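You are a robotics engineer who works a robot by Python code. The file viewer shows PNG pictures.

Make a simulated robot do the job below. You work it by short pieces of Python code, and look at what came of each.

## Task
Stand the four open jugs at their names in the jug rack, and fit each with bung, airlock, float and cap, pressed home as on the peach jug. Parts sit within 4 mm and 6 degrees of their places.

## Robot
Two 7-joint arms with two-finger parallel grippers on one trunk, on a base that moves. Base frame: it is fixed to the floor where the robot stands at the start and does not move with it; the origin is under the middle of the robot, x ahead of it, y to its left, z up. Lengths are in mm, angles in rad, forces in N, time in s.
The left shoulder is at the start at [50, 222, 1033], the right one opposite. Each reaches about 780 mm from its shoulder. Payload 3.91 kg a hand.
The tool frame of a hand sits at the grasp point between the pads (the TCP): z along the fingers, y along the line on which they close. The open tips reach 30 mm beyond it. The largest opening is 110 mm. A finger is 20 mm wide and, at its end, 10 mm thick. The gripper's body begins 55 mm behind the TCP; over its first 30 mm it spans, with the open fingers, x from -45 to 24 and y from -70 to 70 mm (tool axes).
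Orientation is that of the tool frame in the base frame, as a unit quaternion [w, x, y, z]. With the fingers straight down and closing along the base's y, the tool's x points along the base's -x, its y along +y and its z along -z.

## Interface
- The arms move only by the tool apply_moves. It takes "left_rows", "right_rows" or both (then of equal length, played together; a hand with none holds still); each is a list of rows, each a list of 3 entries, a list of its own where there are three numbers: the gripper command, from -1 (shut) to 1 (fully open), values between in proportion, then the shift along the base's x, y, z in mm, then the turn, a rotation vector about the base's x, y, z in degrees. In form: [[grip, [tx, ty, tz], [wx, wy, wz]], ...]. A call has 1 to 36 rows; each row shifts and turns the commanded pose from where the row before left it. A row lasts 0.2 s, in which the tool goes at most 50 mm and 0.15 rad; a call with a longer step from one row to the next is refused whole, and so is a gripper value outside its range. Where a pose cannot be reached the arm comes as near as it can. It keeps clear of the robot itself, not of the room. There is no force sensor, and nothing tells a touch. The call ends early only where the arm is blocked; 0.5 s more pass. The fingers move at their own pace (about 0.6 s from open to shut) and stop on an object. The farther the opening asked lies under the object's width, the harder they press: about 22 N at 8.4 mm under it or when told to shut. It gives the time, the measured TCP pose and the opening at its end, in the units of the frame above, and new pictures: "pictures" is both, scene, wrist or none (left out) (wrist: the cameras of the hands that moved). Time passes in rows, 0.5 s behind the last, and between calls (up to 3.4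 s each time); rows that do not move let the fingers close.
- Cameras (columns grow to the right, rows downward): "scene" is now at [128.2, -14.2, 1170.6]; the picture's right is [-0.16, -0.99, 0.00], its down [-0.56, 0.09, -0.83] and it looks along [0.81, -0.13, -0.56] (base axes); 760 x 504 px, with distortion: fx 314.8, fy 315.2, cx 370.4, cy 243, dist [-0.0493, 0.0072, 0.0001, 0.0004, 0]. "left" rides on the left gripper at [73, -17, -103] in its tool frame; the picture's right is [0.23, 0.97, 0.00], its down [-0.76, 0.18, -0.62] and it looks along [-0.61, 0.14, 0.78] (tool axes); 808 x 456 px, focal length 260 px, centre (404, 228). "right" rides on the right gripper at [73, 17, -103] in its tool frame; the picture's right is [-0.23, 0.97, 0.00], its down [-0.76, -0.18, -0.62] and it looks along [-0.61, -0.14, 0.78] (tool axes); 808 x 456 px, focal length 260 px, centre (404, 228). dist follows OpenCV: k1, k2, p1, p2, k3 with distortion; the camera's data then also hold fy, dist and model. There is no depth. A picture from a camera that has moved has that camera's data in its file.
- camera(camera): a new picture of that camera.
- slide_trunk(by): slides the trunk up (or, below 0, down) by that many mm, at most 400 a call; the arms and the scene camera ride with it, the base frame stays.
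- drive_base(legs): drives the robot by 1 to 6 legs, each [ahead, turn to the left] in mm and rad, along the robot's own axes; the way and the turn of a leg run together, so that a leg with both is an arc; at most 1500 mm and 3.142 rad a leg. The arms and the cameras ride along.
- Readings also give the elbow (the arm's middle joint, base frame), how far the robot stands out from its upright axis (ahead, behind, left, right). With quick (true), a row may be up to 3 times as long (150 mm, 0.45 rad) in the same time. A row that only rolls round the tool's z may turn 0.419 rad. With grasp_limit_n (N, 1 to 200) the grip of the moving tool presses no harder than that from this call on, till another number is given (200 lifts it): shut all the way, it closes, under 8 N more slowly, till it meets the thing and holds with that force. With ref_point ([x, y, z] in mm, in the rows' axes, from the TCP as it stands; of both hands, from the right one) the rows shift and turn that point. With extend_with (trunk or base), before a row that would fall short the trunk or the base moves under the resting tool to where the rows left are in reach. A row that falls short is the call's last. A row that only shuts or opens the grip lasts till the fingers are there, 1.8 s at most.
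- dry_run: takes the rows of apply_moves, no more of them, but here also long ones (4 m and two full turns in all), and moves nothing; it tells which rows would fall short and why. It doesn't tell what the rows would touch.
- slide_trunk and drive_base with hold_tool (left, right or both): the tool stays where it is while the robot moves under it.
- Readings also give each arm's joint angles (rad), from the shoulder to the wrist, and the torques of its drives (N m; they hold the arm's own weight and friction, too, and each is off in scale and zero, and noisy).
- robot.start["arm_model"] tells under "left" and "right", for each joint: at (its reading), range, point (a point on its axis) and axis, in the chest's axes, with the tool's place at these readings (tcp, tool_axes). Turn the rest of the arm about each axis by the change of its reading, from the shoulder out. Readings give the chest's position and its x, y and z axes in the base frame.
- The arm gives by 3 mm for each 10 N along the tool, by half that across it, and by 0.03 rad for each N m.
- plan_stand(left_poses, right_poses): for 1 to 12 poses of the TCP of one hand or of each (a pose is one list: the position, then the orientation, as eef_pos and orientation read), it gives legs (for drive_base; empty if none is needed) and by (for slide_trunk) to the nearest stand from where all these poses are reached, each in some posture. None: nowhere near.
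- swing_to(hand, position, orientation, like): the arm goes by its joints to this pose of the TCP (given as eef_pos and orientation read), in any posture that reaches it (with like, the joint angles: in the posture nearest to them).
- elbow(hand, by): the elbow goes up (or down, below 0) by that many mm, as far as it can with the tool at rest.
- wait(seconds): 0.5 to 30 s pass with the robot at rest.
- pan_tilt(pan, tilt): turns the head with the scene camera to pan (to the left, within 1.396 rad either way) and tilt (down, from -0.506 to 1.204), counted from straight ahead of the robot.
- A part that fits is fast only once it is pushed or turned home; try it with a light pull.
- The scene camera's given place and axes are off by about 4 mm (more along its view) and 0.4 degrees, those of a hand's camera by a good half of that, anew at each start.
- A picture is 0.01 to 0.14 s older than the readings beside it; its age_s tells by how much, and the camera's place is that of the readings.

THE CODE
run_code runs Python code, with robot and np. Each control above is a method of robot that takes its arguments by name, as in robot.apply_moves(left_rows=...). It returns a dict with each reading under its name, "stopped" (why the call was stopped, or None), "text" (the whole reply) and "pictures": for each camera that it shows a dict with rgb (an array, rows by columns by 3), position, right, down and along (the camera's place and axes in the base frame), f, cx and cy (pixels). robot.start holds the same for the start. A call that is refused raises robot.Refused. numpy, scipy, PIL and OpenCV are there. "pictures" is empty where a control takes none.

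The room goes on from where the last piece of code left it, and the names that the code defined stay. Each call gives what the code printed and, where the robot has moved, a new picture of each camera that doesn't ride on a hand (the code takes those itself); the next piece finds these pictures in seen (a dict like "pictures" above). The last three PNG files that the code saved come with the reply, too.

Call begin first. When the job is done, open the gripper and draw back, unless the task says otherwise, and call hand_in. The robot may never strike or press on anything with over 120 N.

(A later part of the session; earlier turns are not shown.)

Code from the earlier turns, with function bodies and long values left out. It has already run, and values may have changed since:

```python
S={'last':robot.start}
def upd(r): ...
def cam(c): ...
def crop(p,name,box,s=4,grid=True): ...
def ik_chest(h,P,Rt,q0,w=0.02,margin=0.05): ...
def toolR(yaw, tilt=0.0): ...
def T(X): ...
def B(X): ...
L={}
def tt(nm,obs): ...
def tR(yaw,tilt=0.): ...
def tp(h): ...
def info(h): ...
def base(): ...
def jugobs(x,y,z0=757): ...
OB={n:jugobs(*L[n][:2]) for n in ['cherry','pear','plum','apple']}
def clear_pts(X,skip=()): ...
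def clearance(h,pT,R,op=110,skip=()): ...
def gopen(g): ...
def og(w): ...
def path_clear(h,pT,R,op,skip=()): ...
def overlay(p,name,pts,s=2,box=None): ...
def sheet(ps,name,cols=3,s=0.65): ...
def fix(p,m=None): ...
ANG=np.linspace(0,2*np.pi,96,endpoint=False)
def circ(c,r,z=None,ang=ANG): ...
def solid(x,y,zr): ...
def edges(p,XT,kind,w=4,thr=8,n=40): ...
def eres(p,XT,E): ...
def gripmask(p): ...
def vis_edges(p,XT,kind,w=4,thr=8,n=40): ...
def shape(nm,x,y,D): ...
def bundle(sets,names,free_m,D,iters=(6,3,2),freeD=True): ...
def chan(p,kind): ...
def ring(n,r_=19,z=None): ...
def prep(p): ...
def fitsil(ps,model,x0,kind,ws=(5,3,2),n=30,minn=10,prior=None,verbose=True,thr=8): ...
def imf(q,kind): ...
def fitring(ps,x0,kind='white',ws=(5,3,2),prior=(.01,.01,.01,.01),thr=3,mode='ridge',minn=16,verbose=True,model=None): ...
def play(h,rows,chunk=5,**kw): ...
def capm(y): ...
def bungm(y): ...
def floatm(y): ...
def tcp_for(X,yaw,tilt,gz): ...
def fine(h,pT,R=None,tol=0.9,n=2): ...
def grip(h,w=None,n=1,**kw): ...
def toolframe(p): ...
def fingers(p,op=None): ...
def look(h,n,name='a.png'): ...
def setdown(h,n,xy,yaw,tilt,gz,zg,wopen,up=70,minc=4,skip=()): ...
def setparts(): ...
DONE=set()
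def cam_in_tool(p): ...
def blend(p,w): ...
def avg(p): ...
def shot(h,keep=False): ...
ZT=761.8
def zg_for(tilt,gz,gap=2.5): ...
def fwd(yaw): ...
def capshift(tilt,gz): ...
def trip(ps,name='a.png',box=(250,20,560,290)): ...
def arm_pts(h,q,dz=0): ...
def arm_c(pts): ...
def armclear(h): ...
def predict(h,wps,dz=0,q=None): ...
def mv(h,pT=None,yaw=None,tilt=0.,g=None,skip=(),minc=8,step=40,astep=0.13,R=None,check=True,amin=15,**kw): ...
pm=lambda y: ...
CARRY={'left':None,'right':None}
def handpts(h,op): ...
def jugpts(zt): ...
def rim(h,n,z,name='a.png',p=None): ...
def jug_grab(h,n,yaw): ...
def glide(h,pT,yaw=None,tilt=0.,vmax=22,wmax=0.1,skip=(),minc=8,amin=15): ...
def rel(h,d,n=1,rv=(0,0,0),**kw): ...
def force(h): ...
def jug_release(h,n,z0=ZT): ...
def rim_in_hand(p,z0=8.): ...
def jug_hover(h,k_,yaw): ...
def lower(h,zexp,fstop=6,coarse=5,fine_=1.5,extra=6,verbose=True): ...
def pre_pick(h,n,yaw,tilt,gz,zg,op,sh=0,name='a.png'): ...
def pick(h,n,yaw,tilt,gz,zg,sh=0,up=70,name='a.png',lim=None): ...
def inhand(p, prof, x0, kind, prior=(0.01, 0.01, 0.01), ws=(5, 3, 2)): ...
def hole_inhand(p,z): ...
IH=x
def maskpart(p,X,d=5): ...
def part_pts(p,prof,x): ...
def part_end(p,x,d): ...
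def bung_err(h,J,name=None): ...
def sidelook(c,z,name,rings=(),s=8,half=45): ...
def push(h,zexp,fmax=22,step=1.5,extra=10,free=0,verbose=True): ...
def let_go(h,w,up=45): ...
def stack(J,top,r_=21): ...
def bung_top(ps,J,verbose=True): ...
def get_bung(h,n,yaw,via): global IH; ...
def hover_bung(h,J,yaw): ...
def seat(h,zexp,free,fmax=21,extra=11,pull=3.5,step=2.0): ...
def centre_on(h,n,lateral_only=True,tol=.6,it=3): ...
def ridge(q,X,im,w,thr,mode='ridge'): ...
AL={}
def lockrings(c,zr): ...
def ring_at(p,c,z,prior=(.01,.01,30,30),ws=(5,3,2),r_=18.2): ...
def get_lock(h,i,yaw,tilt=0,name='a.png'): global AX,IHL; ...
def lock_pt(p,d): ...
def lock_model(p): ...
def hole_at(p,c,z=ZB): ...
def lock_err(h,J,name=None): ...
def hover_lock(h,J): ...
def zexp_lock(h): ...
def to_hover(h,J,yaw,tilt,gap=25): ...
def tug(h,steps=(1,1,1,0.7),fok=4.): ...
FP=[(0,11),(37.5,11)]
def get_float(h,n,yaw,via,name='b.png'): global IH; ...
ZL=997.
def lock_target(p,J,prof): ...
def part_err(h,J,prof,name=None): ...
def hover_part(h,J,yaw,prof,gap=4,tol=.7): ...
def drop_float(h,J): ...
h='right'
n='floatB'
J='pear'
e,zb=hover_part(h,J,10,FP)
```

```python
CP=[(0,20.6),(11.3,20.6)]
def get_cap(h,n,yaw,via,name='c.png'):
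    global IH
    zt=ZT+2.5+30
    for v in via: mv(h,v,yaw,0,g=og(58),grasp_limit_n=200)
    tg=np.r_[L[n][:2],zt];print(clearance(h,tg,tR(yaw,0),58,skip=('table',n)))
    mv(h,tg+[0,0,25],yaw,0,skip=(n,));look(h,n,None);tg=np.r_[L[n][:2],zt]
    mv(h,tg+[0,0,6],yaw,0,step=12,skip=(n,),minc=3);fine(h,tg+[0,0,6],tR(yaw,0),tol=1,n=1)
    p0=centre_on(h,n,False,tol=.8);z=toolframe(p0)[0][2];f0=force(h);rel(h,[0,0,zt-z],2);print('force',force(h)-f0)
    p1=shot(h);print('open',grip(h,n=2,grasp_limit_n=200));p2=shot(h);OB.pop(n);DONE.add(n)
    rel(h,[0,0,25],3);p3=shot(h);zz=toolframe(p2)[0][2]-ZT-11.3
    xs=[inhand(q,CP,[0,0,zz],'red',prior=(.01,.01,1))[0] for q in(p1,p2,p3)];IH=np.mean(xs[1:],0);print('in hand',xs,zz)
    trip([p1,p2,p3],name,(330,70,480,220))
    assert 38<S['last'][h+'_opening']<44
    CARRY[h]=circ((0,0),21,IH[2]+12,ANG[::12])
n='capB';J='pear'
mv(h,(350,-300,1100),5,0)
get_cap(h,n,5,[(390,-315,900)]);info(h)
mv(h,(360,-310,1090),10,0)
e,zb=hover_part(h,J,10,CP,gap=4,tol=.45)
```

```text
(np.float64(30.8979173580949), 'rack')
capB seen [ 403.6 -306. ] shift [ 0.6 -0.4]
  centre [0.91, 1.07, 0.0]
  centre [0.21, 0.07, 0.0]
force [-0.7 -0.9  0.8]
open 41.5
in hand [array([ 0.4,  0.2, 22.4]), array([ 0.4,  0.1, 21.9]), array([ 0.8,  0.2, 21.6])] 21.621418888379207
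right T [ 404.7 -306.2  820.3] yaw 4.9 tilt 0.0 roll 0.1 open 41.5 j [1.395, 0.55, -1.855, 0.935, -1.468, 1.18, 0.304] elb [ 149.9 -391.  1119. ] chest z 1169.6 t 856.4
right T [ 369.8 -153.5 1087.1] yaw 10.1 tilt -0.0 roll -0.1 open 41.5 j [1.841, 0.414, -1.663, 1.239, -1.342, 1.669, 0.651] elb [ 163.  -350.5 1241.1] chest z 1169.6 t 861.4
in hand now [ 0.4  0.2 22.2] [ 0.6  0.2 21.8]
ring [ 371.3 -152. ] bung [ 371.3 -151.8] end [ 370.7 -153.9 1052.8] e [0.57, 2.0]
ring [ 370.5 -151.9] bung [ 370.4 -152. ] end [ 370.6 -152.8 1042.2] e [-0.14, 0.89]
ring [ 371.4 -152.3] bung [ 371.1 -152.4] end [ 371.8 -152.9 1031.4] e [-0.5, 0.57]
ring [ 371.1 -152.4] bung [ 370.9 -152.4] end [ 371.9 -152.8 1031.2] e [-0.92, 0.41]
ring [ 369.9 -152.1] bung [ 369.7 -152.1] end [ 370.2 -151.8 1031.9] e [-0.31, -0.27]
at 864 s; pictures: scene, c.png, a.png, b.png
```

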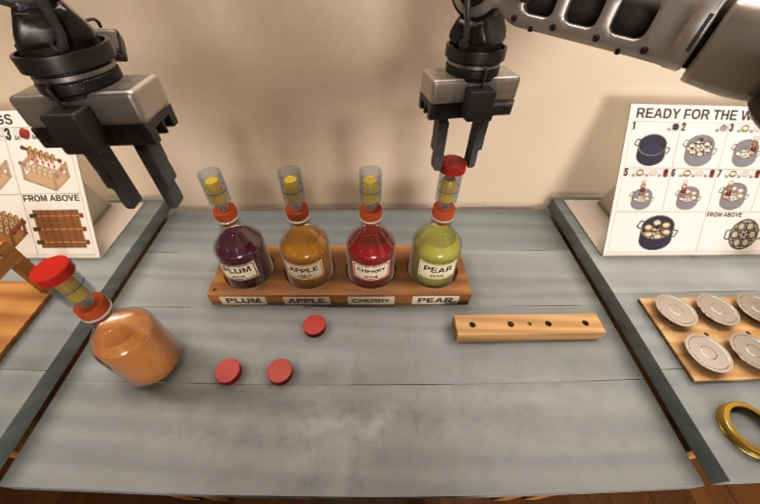

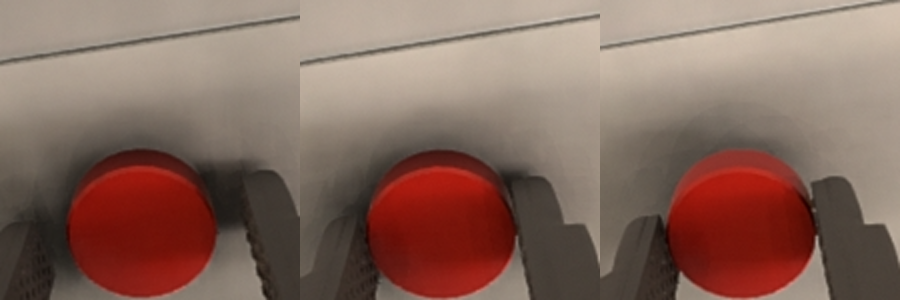

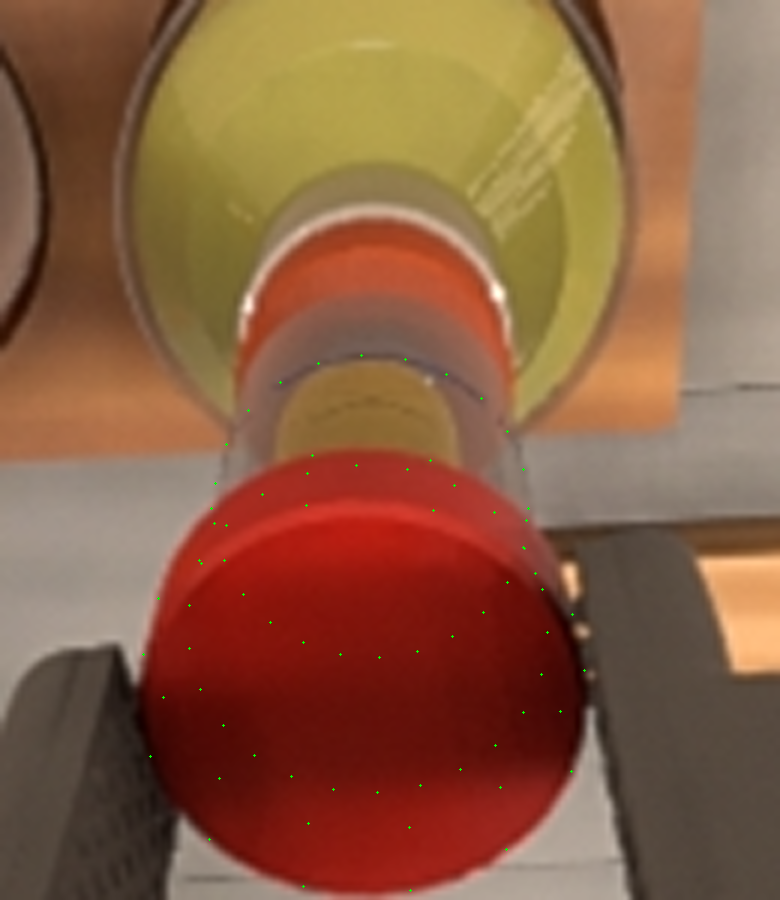

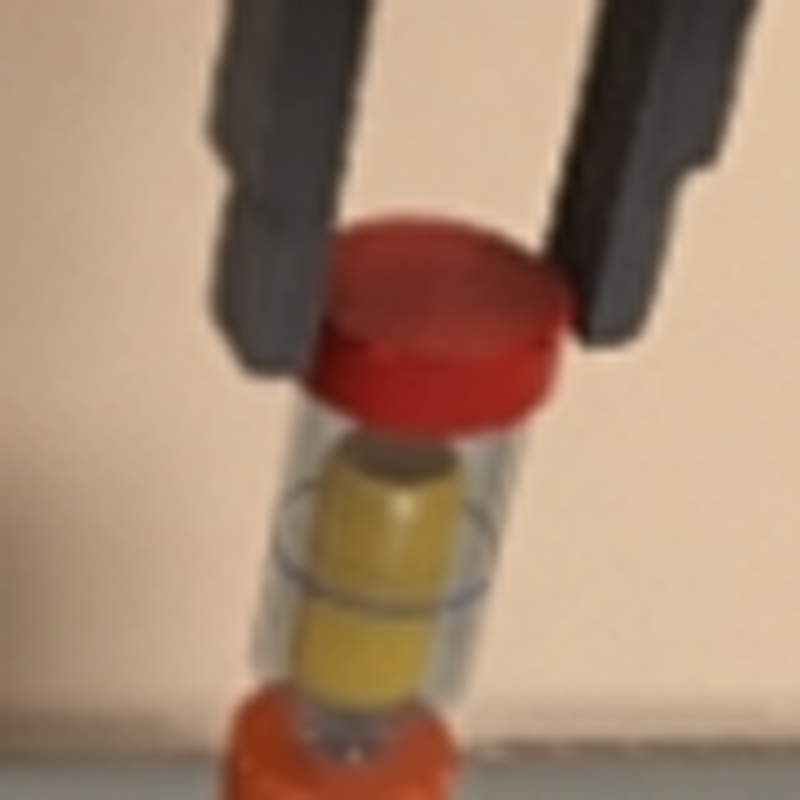

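```python
def seat_cap(h,J,fmax=19,extra=11):
    p=shot(h);zs=tp(h)[2];zexp=zs-(part_end(p,IH,0)[2]-(ZL+33.4));f0=force(h);c_=0;log=[]
    def st_(dz,n=1):
        nonlocal c_
        c_+=dz;x=rel(h,[0,0,dz],n);f=force(h)-f0;log.append('%.0f:%.1f/%.0f(%.0f,%.0f)'%(zs+c_-zexp,x[2]-zexp,f[2],f[0],f[1]));return x[2],f
    f=np.zeros(3)
    while f[2]>-fmax and zs+c_>zexp-extra:
        z,f=st_(-1.5 if zs+c_>zexp else -2)
        if f[2]<-6 and z-zexp>4.5: print('early resistance',' '.join(log));st_(5,2);return False
    zb=z;cb=c_;pa=shot(h)
    z,f=st_(zb-(zs+c_)-2,3)
    while f[2]<3.5 and zs+c_<zb+3: z,f=st_(.8)
    fast=f[2]>=3.5 and z-zb<2
    st_(cb-c_+1,5);z,f=st_(zb-(zs+c_)-1.5,3)
    pb=shot(h);x=inhand(pb,CP,IH,'red',prior=(.01,.01,.3))[0]
    print(' '.join(log));print('depth vs expected %.1f'%(zb-zexp),'fast',fast,'in hand',x,'was',IH,'top',part_end(pb,x,0))
    trip([p,pa,pb],'a.png',(330,70,480,230));sidelook(AL[J],1010,'b.png',s=10,half=40)
    return fast and abs(zb-zexp)<3
ok=seat_cap(h,J)
```

```text
11:11.2/-1(-0,-1) 10:9.5/-1(1,-1) 8:8.4/-1(0,-0) 7:7.9/-1(-0,-1) 5:6.3/-1(1,-1) 4:3.5/-2(-0,0) 2:2.0/-2(0,-1) 1:0.5/-1(1,-0) -1:-0.3/-1(-0,-1) -3:-0.4/-4(-0,-0) -5:-0.3/-8(2,2) -7:-0.3/-12(-0,1) -9:-0.4/-14(1,3) -11:-3.4/-15(-0,1) -13:-4.5/-15(1,2) -7:-4.5/-4(1,3) -6:-4.5/-2(-2,-0) -5:-4.5/-1(0,2) -4:-4.5/-1(-0,2) -3:-4.5/2(-1,0) -3:-4.4/4(-0,1) -12:-4.5/-11(-2,1) -6:-4.5/-3(-1,1)
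depth vs expected -4.5 fast True in hand [ 0.2  0.3 18.3] was [ 0.6  0.2 21.8] top [ 370.9 -152.5 1029.4]
at 877 s; pictures: scene, a.png, b.png
```

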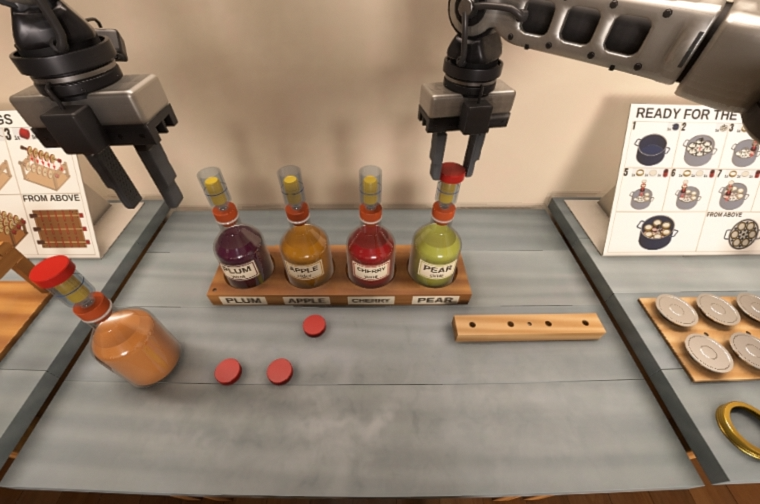

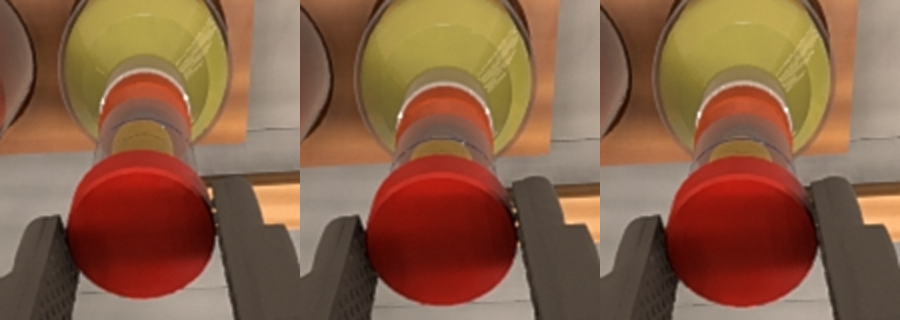

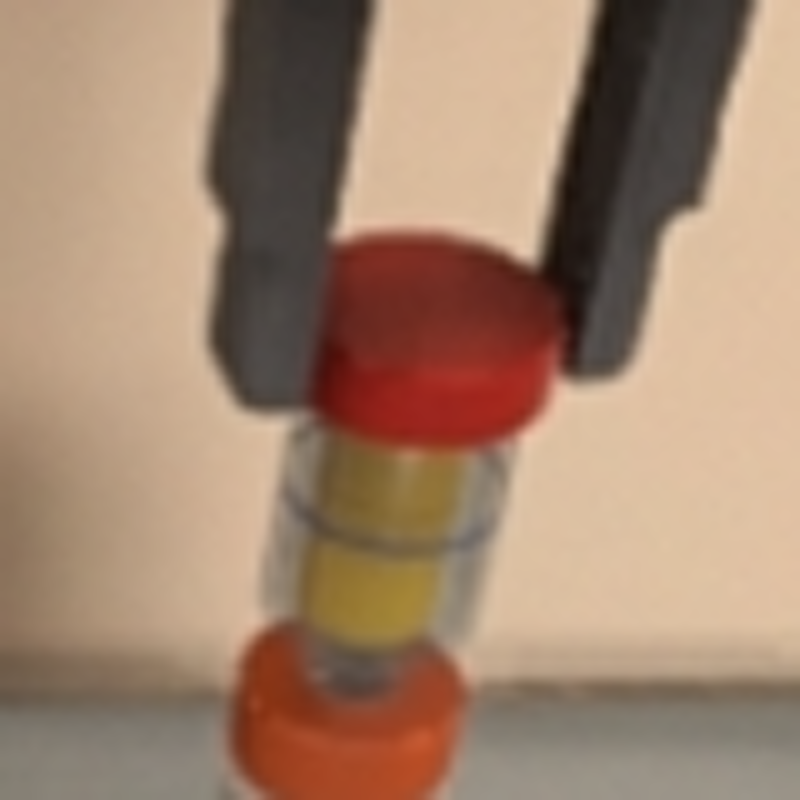

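```python
let_go(h,58,35);stack(J,1032,22);CTV={J:[shot(h)]}
mv(h,(300,-250,1100),10,0);mv(h,(200,-440,1060),0,0)
h='left'
for n in['cap1','cap2','capA']:
    print(n,L[n][:2],[(yw,round(float(min(clearance(h,[*L[n][:2],z],tR(yw,0),58,skip=('table',n))[0] for z in(794,830,880))))) for yw in range(-180,31,30)])
print(predict(h,[(np.array([200,100,1000]),tR(-70)),(np.array([230,80,900]),tR(-150)),(np.array([256,77,794]),tR(-150))]))
trip(CTV[J],'a.png')
```

```text
cap1 [168.4 214.7] [(-180, 22), (-150, 10), (-120, 37), (-90, 47), (-60, 20), (-30, 12), (0, 22), (30, 17)]
cap2 [169.4 125.9] [(-180, 25), (-150, 28), (-120, 34), (-90, 37), (-60, 47), (-30, 28), (0, 25), (30, 28)]
capA [255.9  76.9] [(-180, 23), (-150, 17), (-120, -12), (-90, -1), (-60, -8), (-30, -9), (0, -18), (30, -8)]
[((159, 'peach'), np.float64(0.0), [1.93, 0.7, -1.87, 2.1, -1.37, 1.38, 0.12], [116.0, 371.0, 1241.0]), ((90, 'apple'), np.float64(0.0), [1.69, 0.57, -1.96, 1.93, -1.59, 1.23, -1.28], [148.0, 340.0, 1186.0]), ((46, 'peach'), np.float64(0.0), [1.47, 0.46, -2.05, 1.66, -1.72, 1.06, -1.35], [162.0, 310.0, 1126.0])]
at 882 s; pictures: scene, a.png
```

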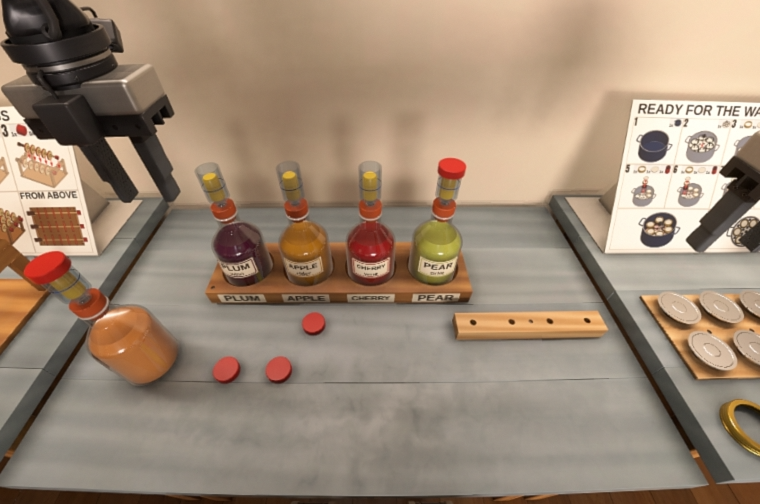

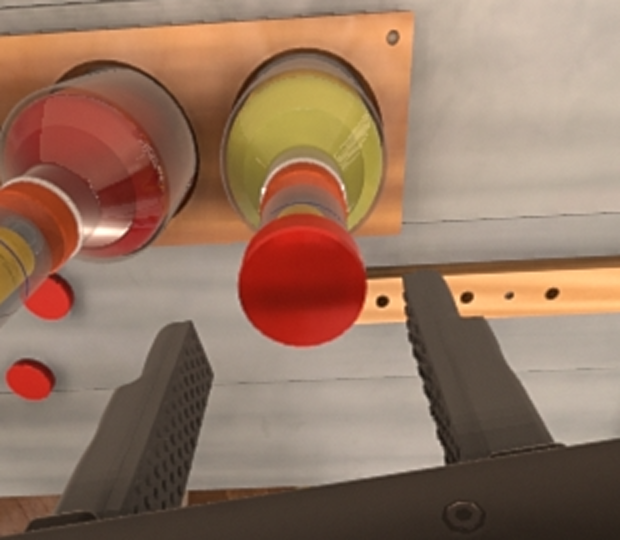

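```python
upd(robot.slide_trunk(by=40))
n='cap2';J='cherry'
get_cap(h,n,-70,[(200,140,1030),(172,128,880)]);info(h)
mv(h,(190,90,1000),-50,0);mv(h,(240,20,1095),-15,0)
e,zb=hover_part(h,J,-10,CP,gap=4,tol=.45)
```

```text
(np.float64(49.059264558277974), 'capA')
cap2 seen [169.2 125. ] shift [-0.2 -0.9]
  centre [0.47, -0.34, 0.0]
force [ 0.4 -0.2  0. ]
open 40.9
in hand [array([ 0.7, -1.8, 19.3]), array([ 0.3, -0.3, 19.1]), array([ 0.5, -0.3, 18.9])] 20.31630474569756
left T [168.6 125.  818. ] yaw -70.0 tilt -0.2 roll 0.2 open 40.9 j [1.45, 0.661, -2.161, 2.007, -1.983, 1.031, 0.269] elb [ 133.7  364.5 1164.1] chest z 1204.4 t 892.0
left T [ 370.3  -28.  1083.6] yaw -10.3 tilt 0.1 roll -0.1 open 40.9 j [1.82, 0.045, -1.777, 0.995, -1.258, 1.548, 0.738] elb [ 179.5  189.5 1273.5] chest z 1204.1 t 896.8
in hand now [ 0.2 -0.2 19.7] [ 0.4 -0.3 19. ]
ring [370.1 -27.2] bung [370.  -27.2] end [ 370.8  -27.5 1053. ] e [-0.7, 0.34]
ring [370.3 -28.1] bung [370.  -28.1] end [ 369.9  -28.5 1041.4] e [0.32, 0.38]
ring [369.4 -28.1] bung [369.2 -28. ] end [ 369.3  -28.9 1033.1] e [-0.01, 0.84]
ring [370.  -27.8] bung [369.9 -27.7] end [ 369.7  -27.6 1032.5] e [0.27, -0.19]
at 899 s; pictures: scene, c.png, a.png, b.png
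```

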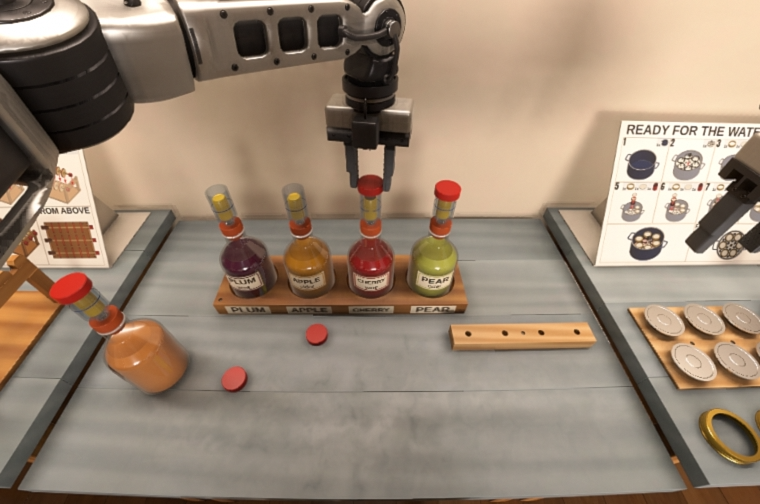

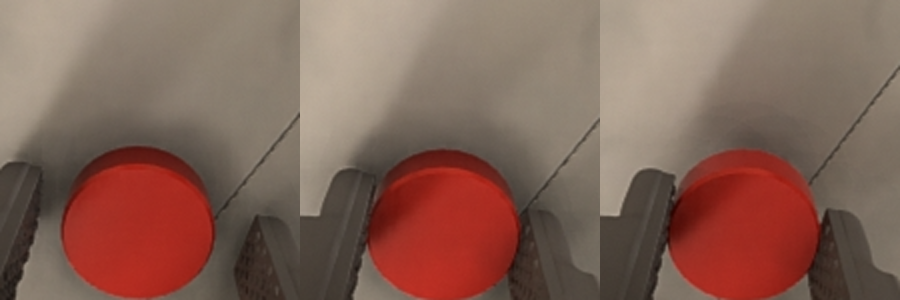

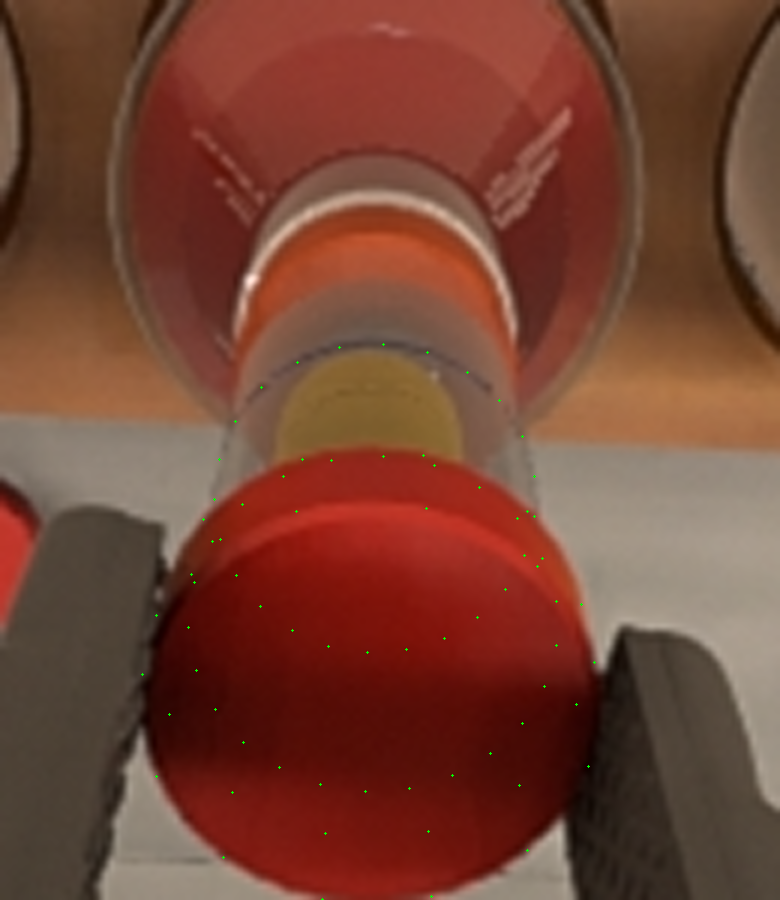

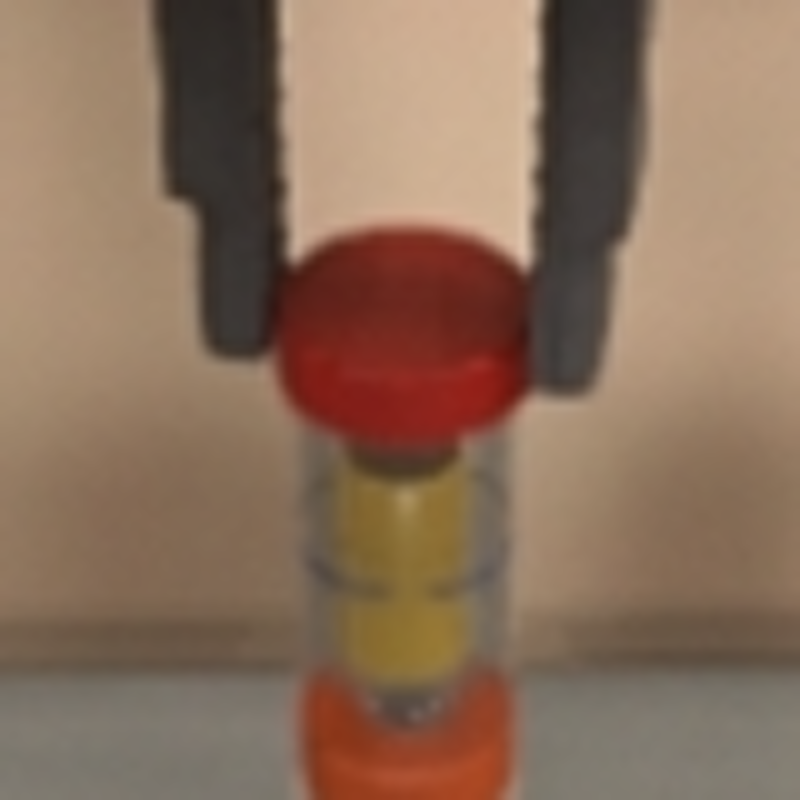

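```python
ok=seat_cap(h,J,fmax=14,extra=9)
if ok:
    sidelook(AL[J],1010,'d.png',s=10,half=40)
    let_go(h,58,35);stack(J,1032,22);CTV[J]=[shot(h)]
    mv(h,(240,20,1095),-20,0)
    n='cap1';J='plum'
    get_cap(h,n,-90,[(185,150,1000),(168,205,880)],'e.png');info(h)
    mv(h,(190,170,980),-70,0);mv(h,(240,180,1095),-15,0)
    e,zb=hover_part(h,J,0,CP,gap=4,tol=.45)
```

```text
12:10.2/-1(0,-0) 10:9.1/-1(0,-0) 9:7.6/-2(0,-0) 7:5.2/-1(-0,-1) 6:4.9/-4(-2,-0) 4:3.4/-2(-2,-0) 3:2.2/-1(-2,0) 1:1.0/-3(-1,-1) -0:-0.6/-4(-2,0) -2:-1.1/-4(-3,0) -4:-1.1/-10(-2,-1) -6:-0.9/-14(-3,-1) -3:-0.9/-8(-2,-1) -2:-0.9/-5(-4,1) -1:-0.9/-4(-4,1) -1:-0.9/-2(-4,1) 0:-0.9/-1(-3,0) 1:-0.8/2(-2,0) 2:-0.9/1(-1,-1) 3:-0.8/4(-1,0) -5:-0.9/-11(-2,-1) -2:-0.9/-6(-2,-1)
depth vs expected -0.9 fast True in hand [ 0.1 -0.2 19.7] was [ 0.4 -0.3 19. ] top [ 369.7  -27.2 1030.2]
(np.float64(46.59467803594697), 'peach')
elbow up 22 37
cap1 seen [168.3 214.2] shift [-0.1 -0.5]
  centre [0.54, -0.9, 0.0]
  centre [0.74, -0.32, 0.0]
  centre [0.23, 0.4, 0.0]
force [-1.   1.5  5.1]
open 40.8
in hand [array([ 0.9, -0.3, 19.1]), array([ 0.8, -0.4, 18.9]), array([ 1. , -0.4, 18.7])] 19.563965788557265
left T [169.5 213.1 816.9] yaw -90.3 tilt 0.0 roll 0.3 open 40.8 j [1.497, 0.942, -2.236, 2.032, -1.981, 0.962, -0.342] elb [  74.1  427.2 1177.6] chest z 1204.6 t 925.8
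left T [ 369.8  220.4 1083.5] yaw -0.1 tilt 0.1 roll -0.1 open 40.8 j [1.883, 0.689, -1.843, 1.335, -1.325, 1.56, 0.611] elb [ 121.6  368.3 1271.3] chest z 1202.6 t 932.2
in hand now [ 0.7 -0.3 19.3] [ 0.9 -0.4 18.8]
ring [370.7 221.5] bung [370.3 221.6] end [ 370.4  220.6 1053.7] e [0.19, 0.88]
ring [371.3 222.4] bung [370.9 222.4] end [ 370.7  221.  1040.7] e [0.44, 1.45]
ring [370.9 221.7] bung [370.5 221.8] end [ 370.4  221.9 1032.6] e [0.43, -0.13]
at 934 s; pictures: scene, e.png, a.png, b.png
```

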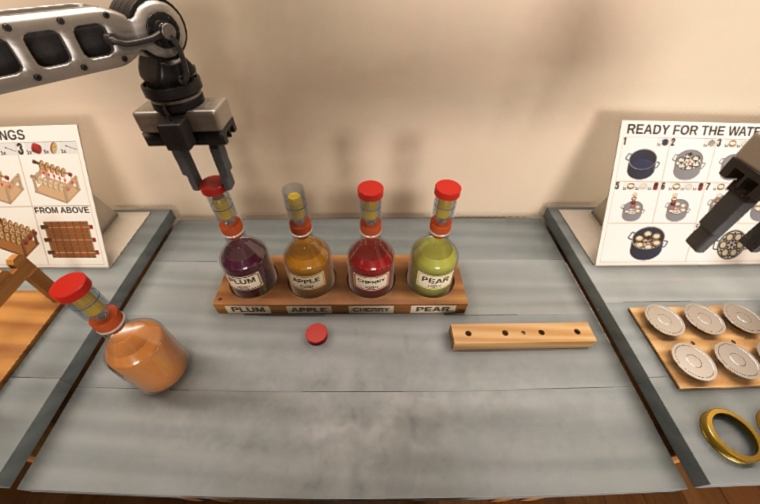

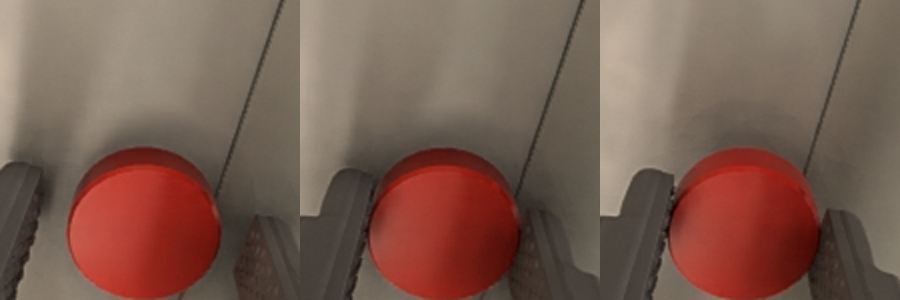

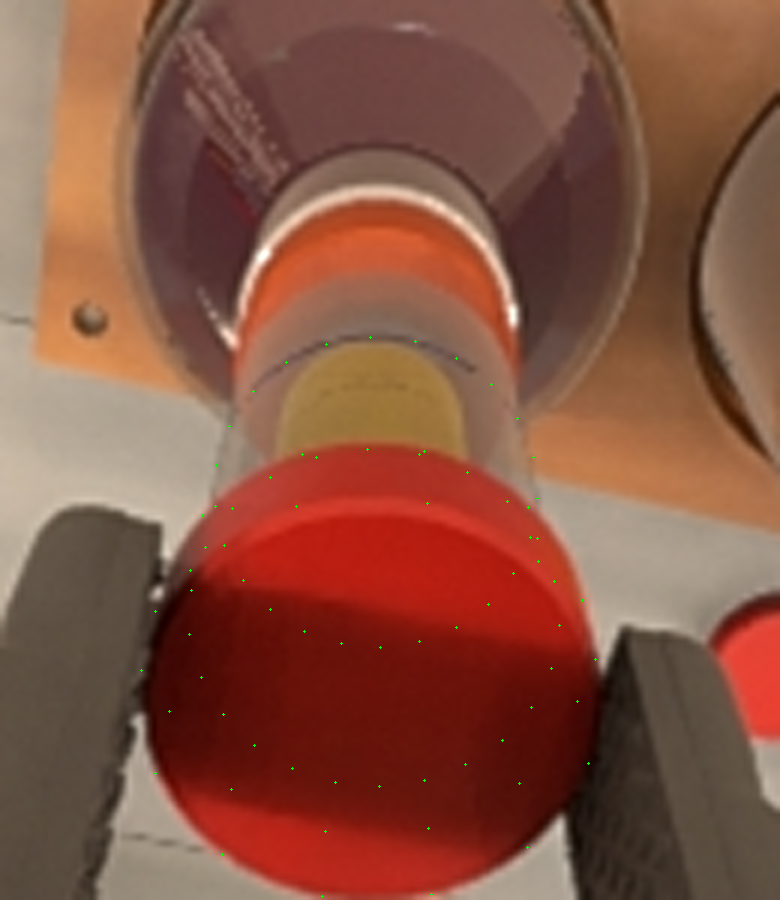

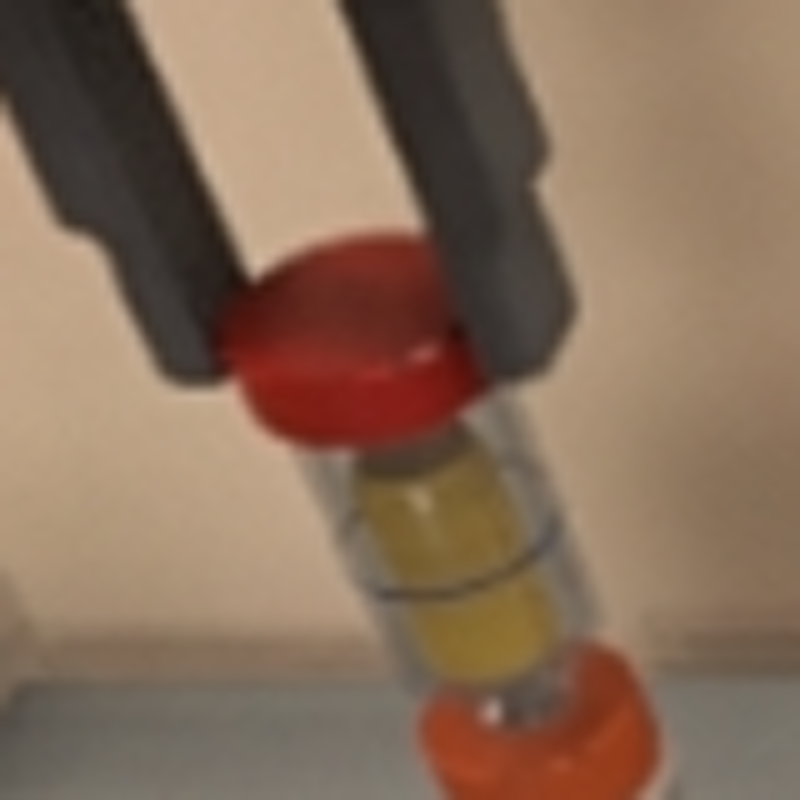

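```python
ok=seat_cap(h,J,fmax=14,extra=9)
assert ok
let_go(h,58,35);stack(J,1032,22);CTV[J]=[shot(h)]
mv(h,(240,150,1095),-40,0);mv(h,(200,90,1020),-110,0)
n='capA';J='apple'
get_cap(h,n,-175,[(200,80,960),(245,77,860)],'e.png');info(h)
mv(h,(200,77,900),-175,0);mv(h,(200,80,1020),-120,0);mv(h,(220,90,1090),-60,0);mv(h,(260,95,1095),-5,0)
e,zb=hover_part(h,J,0,CP,gap=4,tol=.45)
```

```text
12:11.3/-0(-0,1) 10:10.8/-1(0,0) 9:9.9/-1(0,1) 7:8.2/-1(-3,1) 6:6.3/-1(-3,1) 4:3.9/-2(-2,-0) 3:3.6/-2(-2,0) 1:1.7/-2(-1,-1) -0:0.6/-4(-2,0) -2:0.7/-7(-1,-0) -4:0.7/-11(-1,-2) -6:0.3/-13(-2,-1) -8:0.2/-17(-1,-0) -2:0.2/-3(-4,0) -1:0.2/-1(-4,0) -0:0.3/0(-4,1) 1:0.3/-0(-2,0) 1:0.3/1(-1,-1) 2:-0.1/4(0,-1) -7:-0.9/-12(-0,-2) -1:-0.9/-1(-3,-0)
depth vs expected 0.2 fast True in hand [ 0.8 -0.3 19. ] was [ 0.9 -0.4 18.8] top [ 371.2  222.4 1029.9]
(np.float64(23.738811437612455), 'apple')
capA seen [255.5  77.5] shift [-0.3  0.6]
  centre [-1.04, 0.06, 0.0]
  centre [-0.03, -0.23, 0.0]
force [ 1.2 -1.5 -1.7]
open 41.6
in hand [array([ 1. , -0.6, 19.7]), array([ 0.8, -0.2, 19.3]), array([ 1.1, -0.3, 18.8])] 21.420633878955595
left T [253.6  79.5 819. ] yaw -174.9 tilt 0.1 roll 0.1 open 41.6 j [1.377, 0.482, -1.962, 1.648, -1.801, 1.115, -1.796] elb [ 156.4  318.9 1139.4] chest z 1199.3 t 960.6
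left T [ 370.2   97.2 1081.8] yaw -0.1 tilt -0.2 roll 0.1 open 41.6 j [1.855, 0.408, -1.813, 1.269, -1.281, 1.532, 0.82] elb [ 160.8  299.5 1279.1] chest z 1203.1 t 971.3
in hand now [ 0.8 -0.2 19.5] [ 0.9 -0.3 19. ]
ring [371.8  96.6] bung [371.4  96.7] end [ 371.4   97.4 1051.8] e [0.23, -0.84]
ring [371.7  96.7] bung [371.5  96.7] end [ 370.3   97.  1043.5] e [1.37, -0.32]
ring [372.   97.9] bung [371.6  97.9] end [ 371.7   97.8 1031.2] e [0.17, 0.1]
at 973 s; pictures: scene, e.png, a.png, b.png
```

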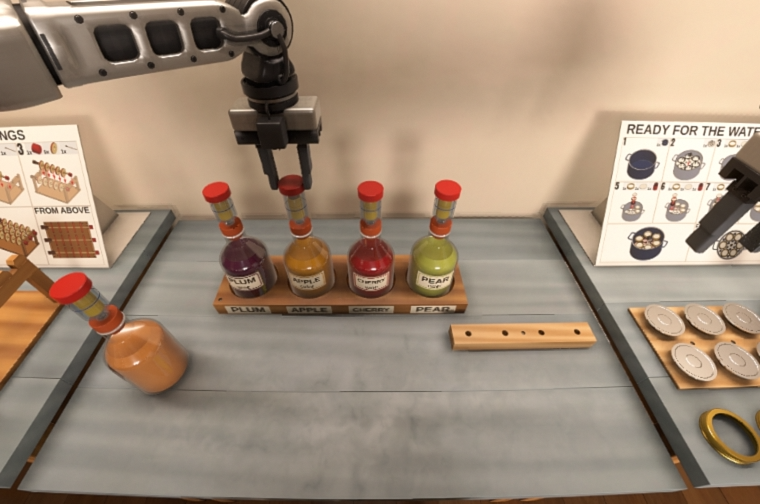

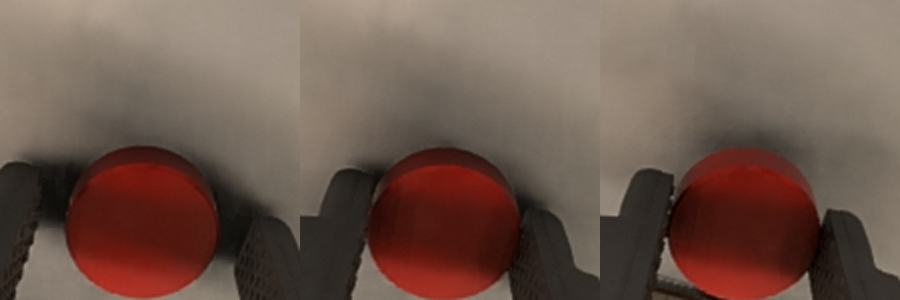

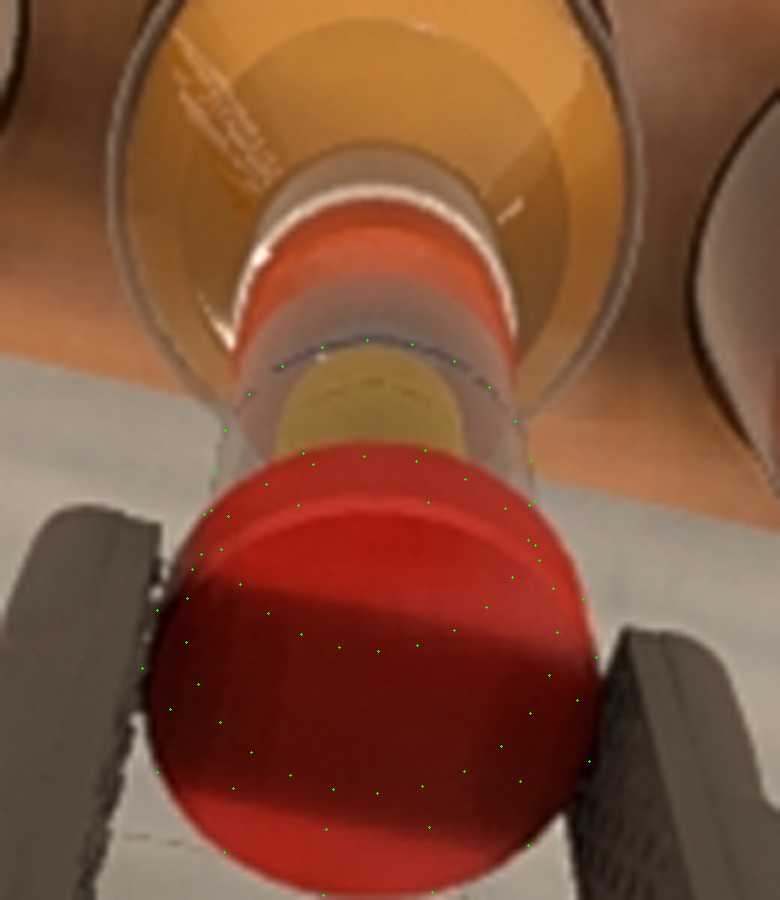

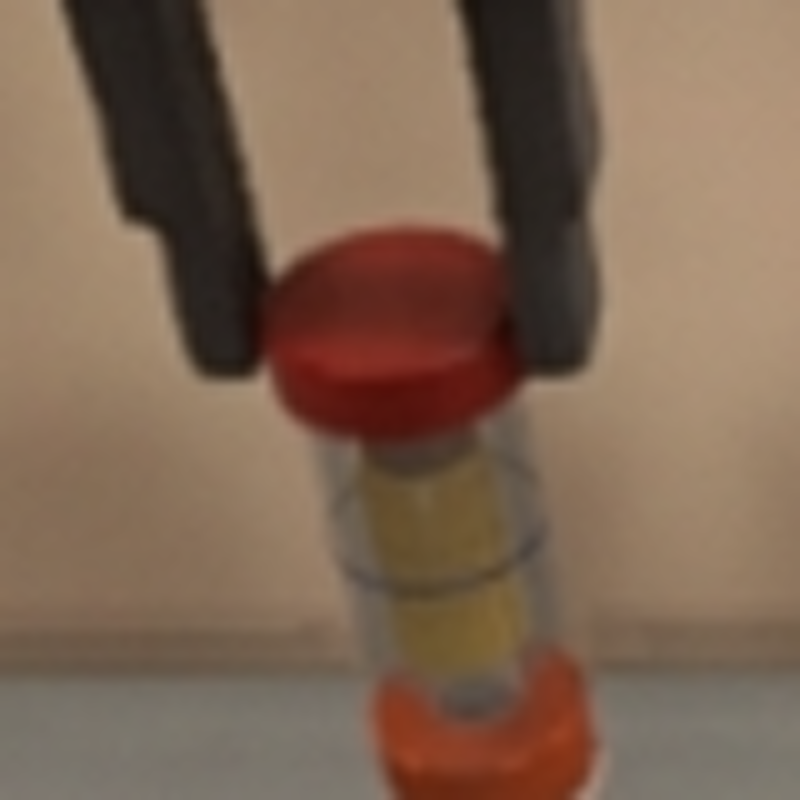

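```python
ok=seat_cap(h,J,fmax=14,extra=9)
assert ok
let_go(h,58,35);stack(J,1032,22);CTV[J]=[shot(h)]
FV=[]
mv(h,(270,140,1100),0,10,g=1)
for p_,y_,t_ in[((300,170,1085),0,45),((295,160,1050),0,58),((300,20,1055),-15,58)]:
    try: mv(h,p_,y_,t_,minc=18,amin=30);FV.append(shot(h));info(h)
    except Exception as ex: print(p_,ex)
mv(h,(270,150,1110),0,20);mv(h,(230,330,1160),0,5)
h='right';mv(h,(260,-200,1090),10,20,g=1)
for p_,y_,t_ in[((300,-110,1085),10,45),((295,-100,1050),10,58)]:
    try: mv(h,p_,y_,t_,minc=18,amin=30);FV.append(shot(h));info(h)
    except Exception as ex: print(p_,ex)
mv(h,(260,-200,1100),10,20);mv(h,(200,-420,1120),0,5)
sf=cam('scene');FV.append(sf)
sheet([q['rgb'][0:290,130:680].astype(np.uint8) for q in FV[:-1]],'a.png',2,1.5);crop(sf,'b.png',(180,160,490,320),5,False)
```

```text
11:11.1/0(-0,1) 9:10.5/0(0,0) 8:8.7/-1(-0,0) 6:7.4/-3(-3,1) 5:4.9/-1(-2,1) 3:3.6/-2(-1,-0) 2:2.0/-1(-3,1) 0:0.5/-2(-1,0) -1:0.6/-2(-4,1) -3:0.5/-5(-4,1) -5:0.7/-10(-2,-1) -7:0.6/-13(-2,-1) -9:0.4/-16(-5,-0) -2:0.4/-1(-4,0) -1:1.9/1(-4,2) -0:1.9/3(-3,1) 1:1.9/5(-1,0) -8:0.9/-12(-1,-1) -1:1.0/0(-3,1)
depth vs expected 0.4 fast True in hand [ 0.9 -0.2 19.1] was [ 0.9 -0.3 19. ] top [ 372.4   97.3 1030.7]
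left T [ 299.7  171.7 1085.2] yaw 0.0 tilt 45.0 roll 0.0 open 110.1 j [1.963, 0.998, -1.946, 2.297, -2.231, 1.227, 1.463] elb [  56.9  435.3 1267.3] chest z 1204.4 t 988.6
left T [ 295.   159.4 1050.4] yaw 0.3 tilt 58.0 roll 0.1 open 110.1 j [1.77, 0.965, -2.019, 2.393, -2.758, 1.304, 1.735] elb [  73.   427.6 1233. ] chest z 1204.4 t 989.4
(300, 20, 1055) too close (np.float64(15.365322789502933), 'apple')
right T [ 300.1 -109.7 1086.4] yaw 10.1 tilt 45.0 roll 0.2 open 109.8 j [1.775, 0.665, -1.73, 2.197, -2.246, 1.325, 1.489] elb [ 132.3 -417.7 1251.9] chest z 1206.5 t 996.7
(295, -100, 1050) too close (np.float64(16.439709640590287), 'pear')
at 1000 s; pictures: scene, a.png, b.png
```

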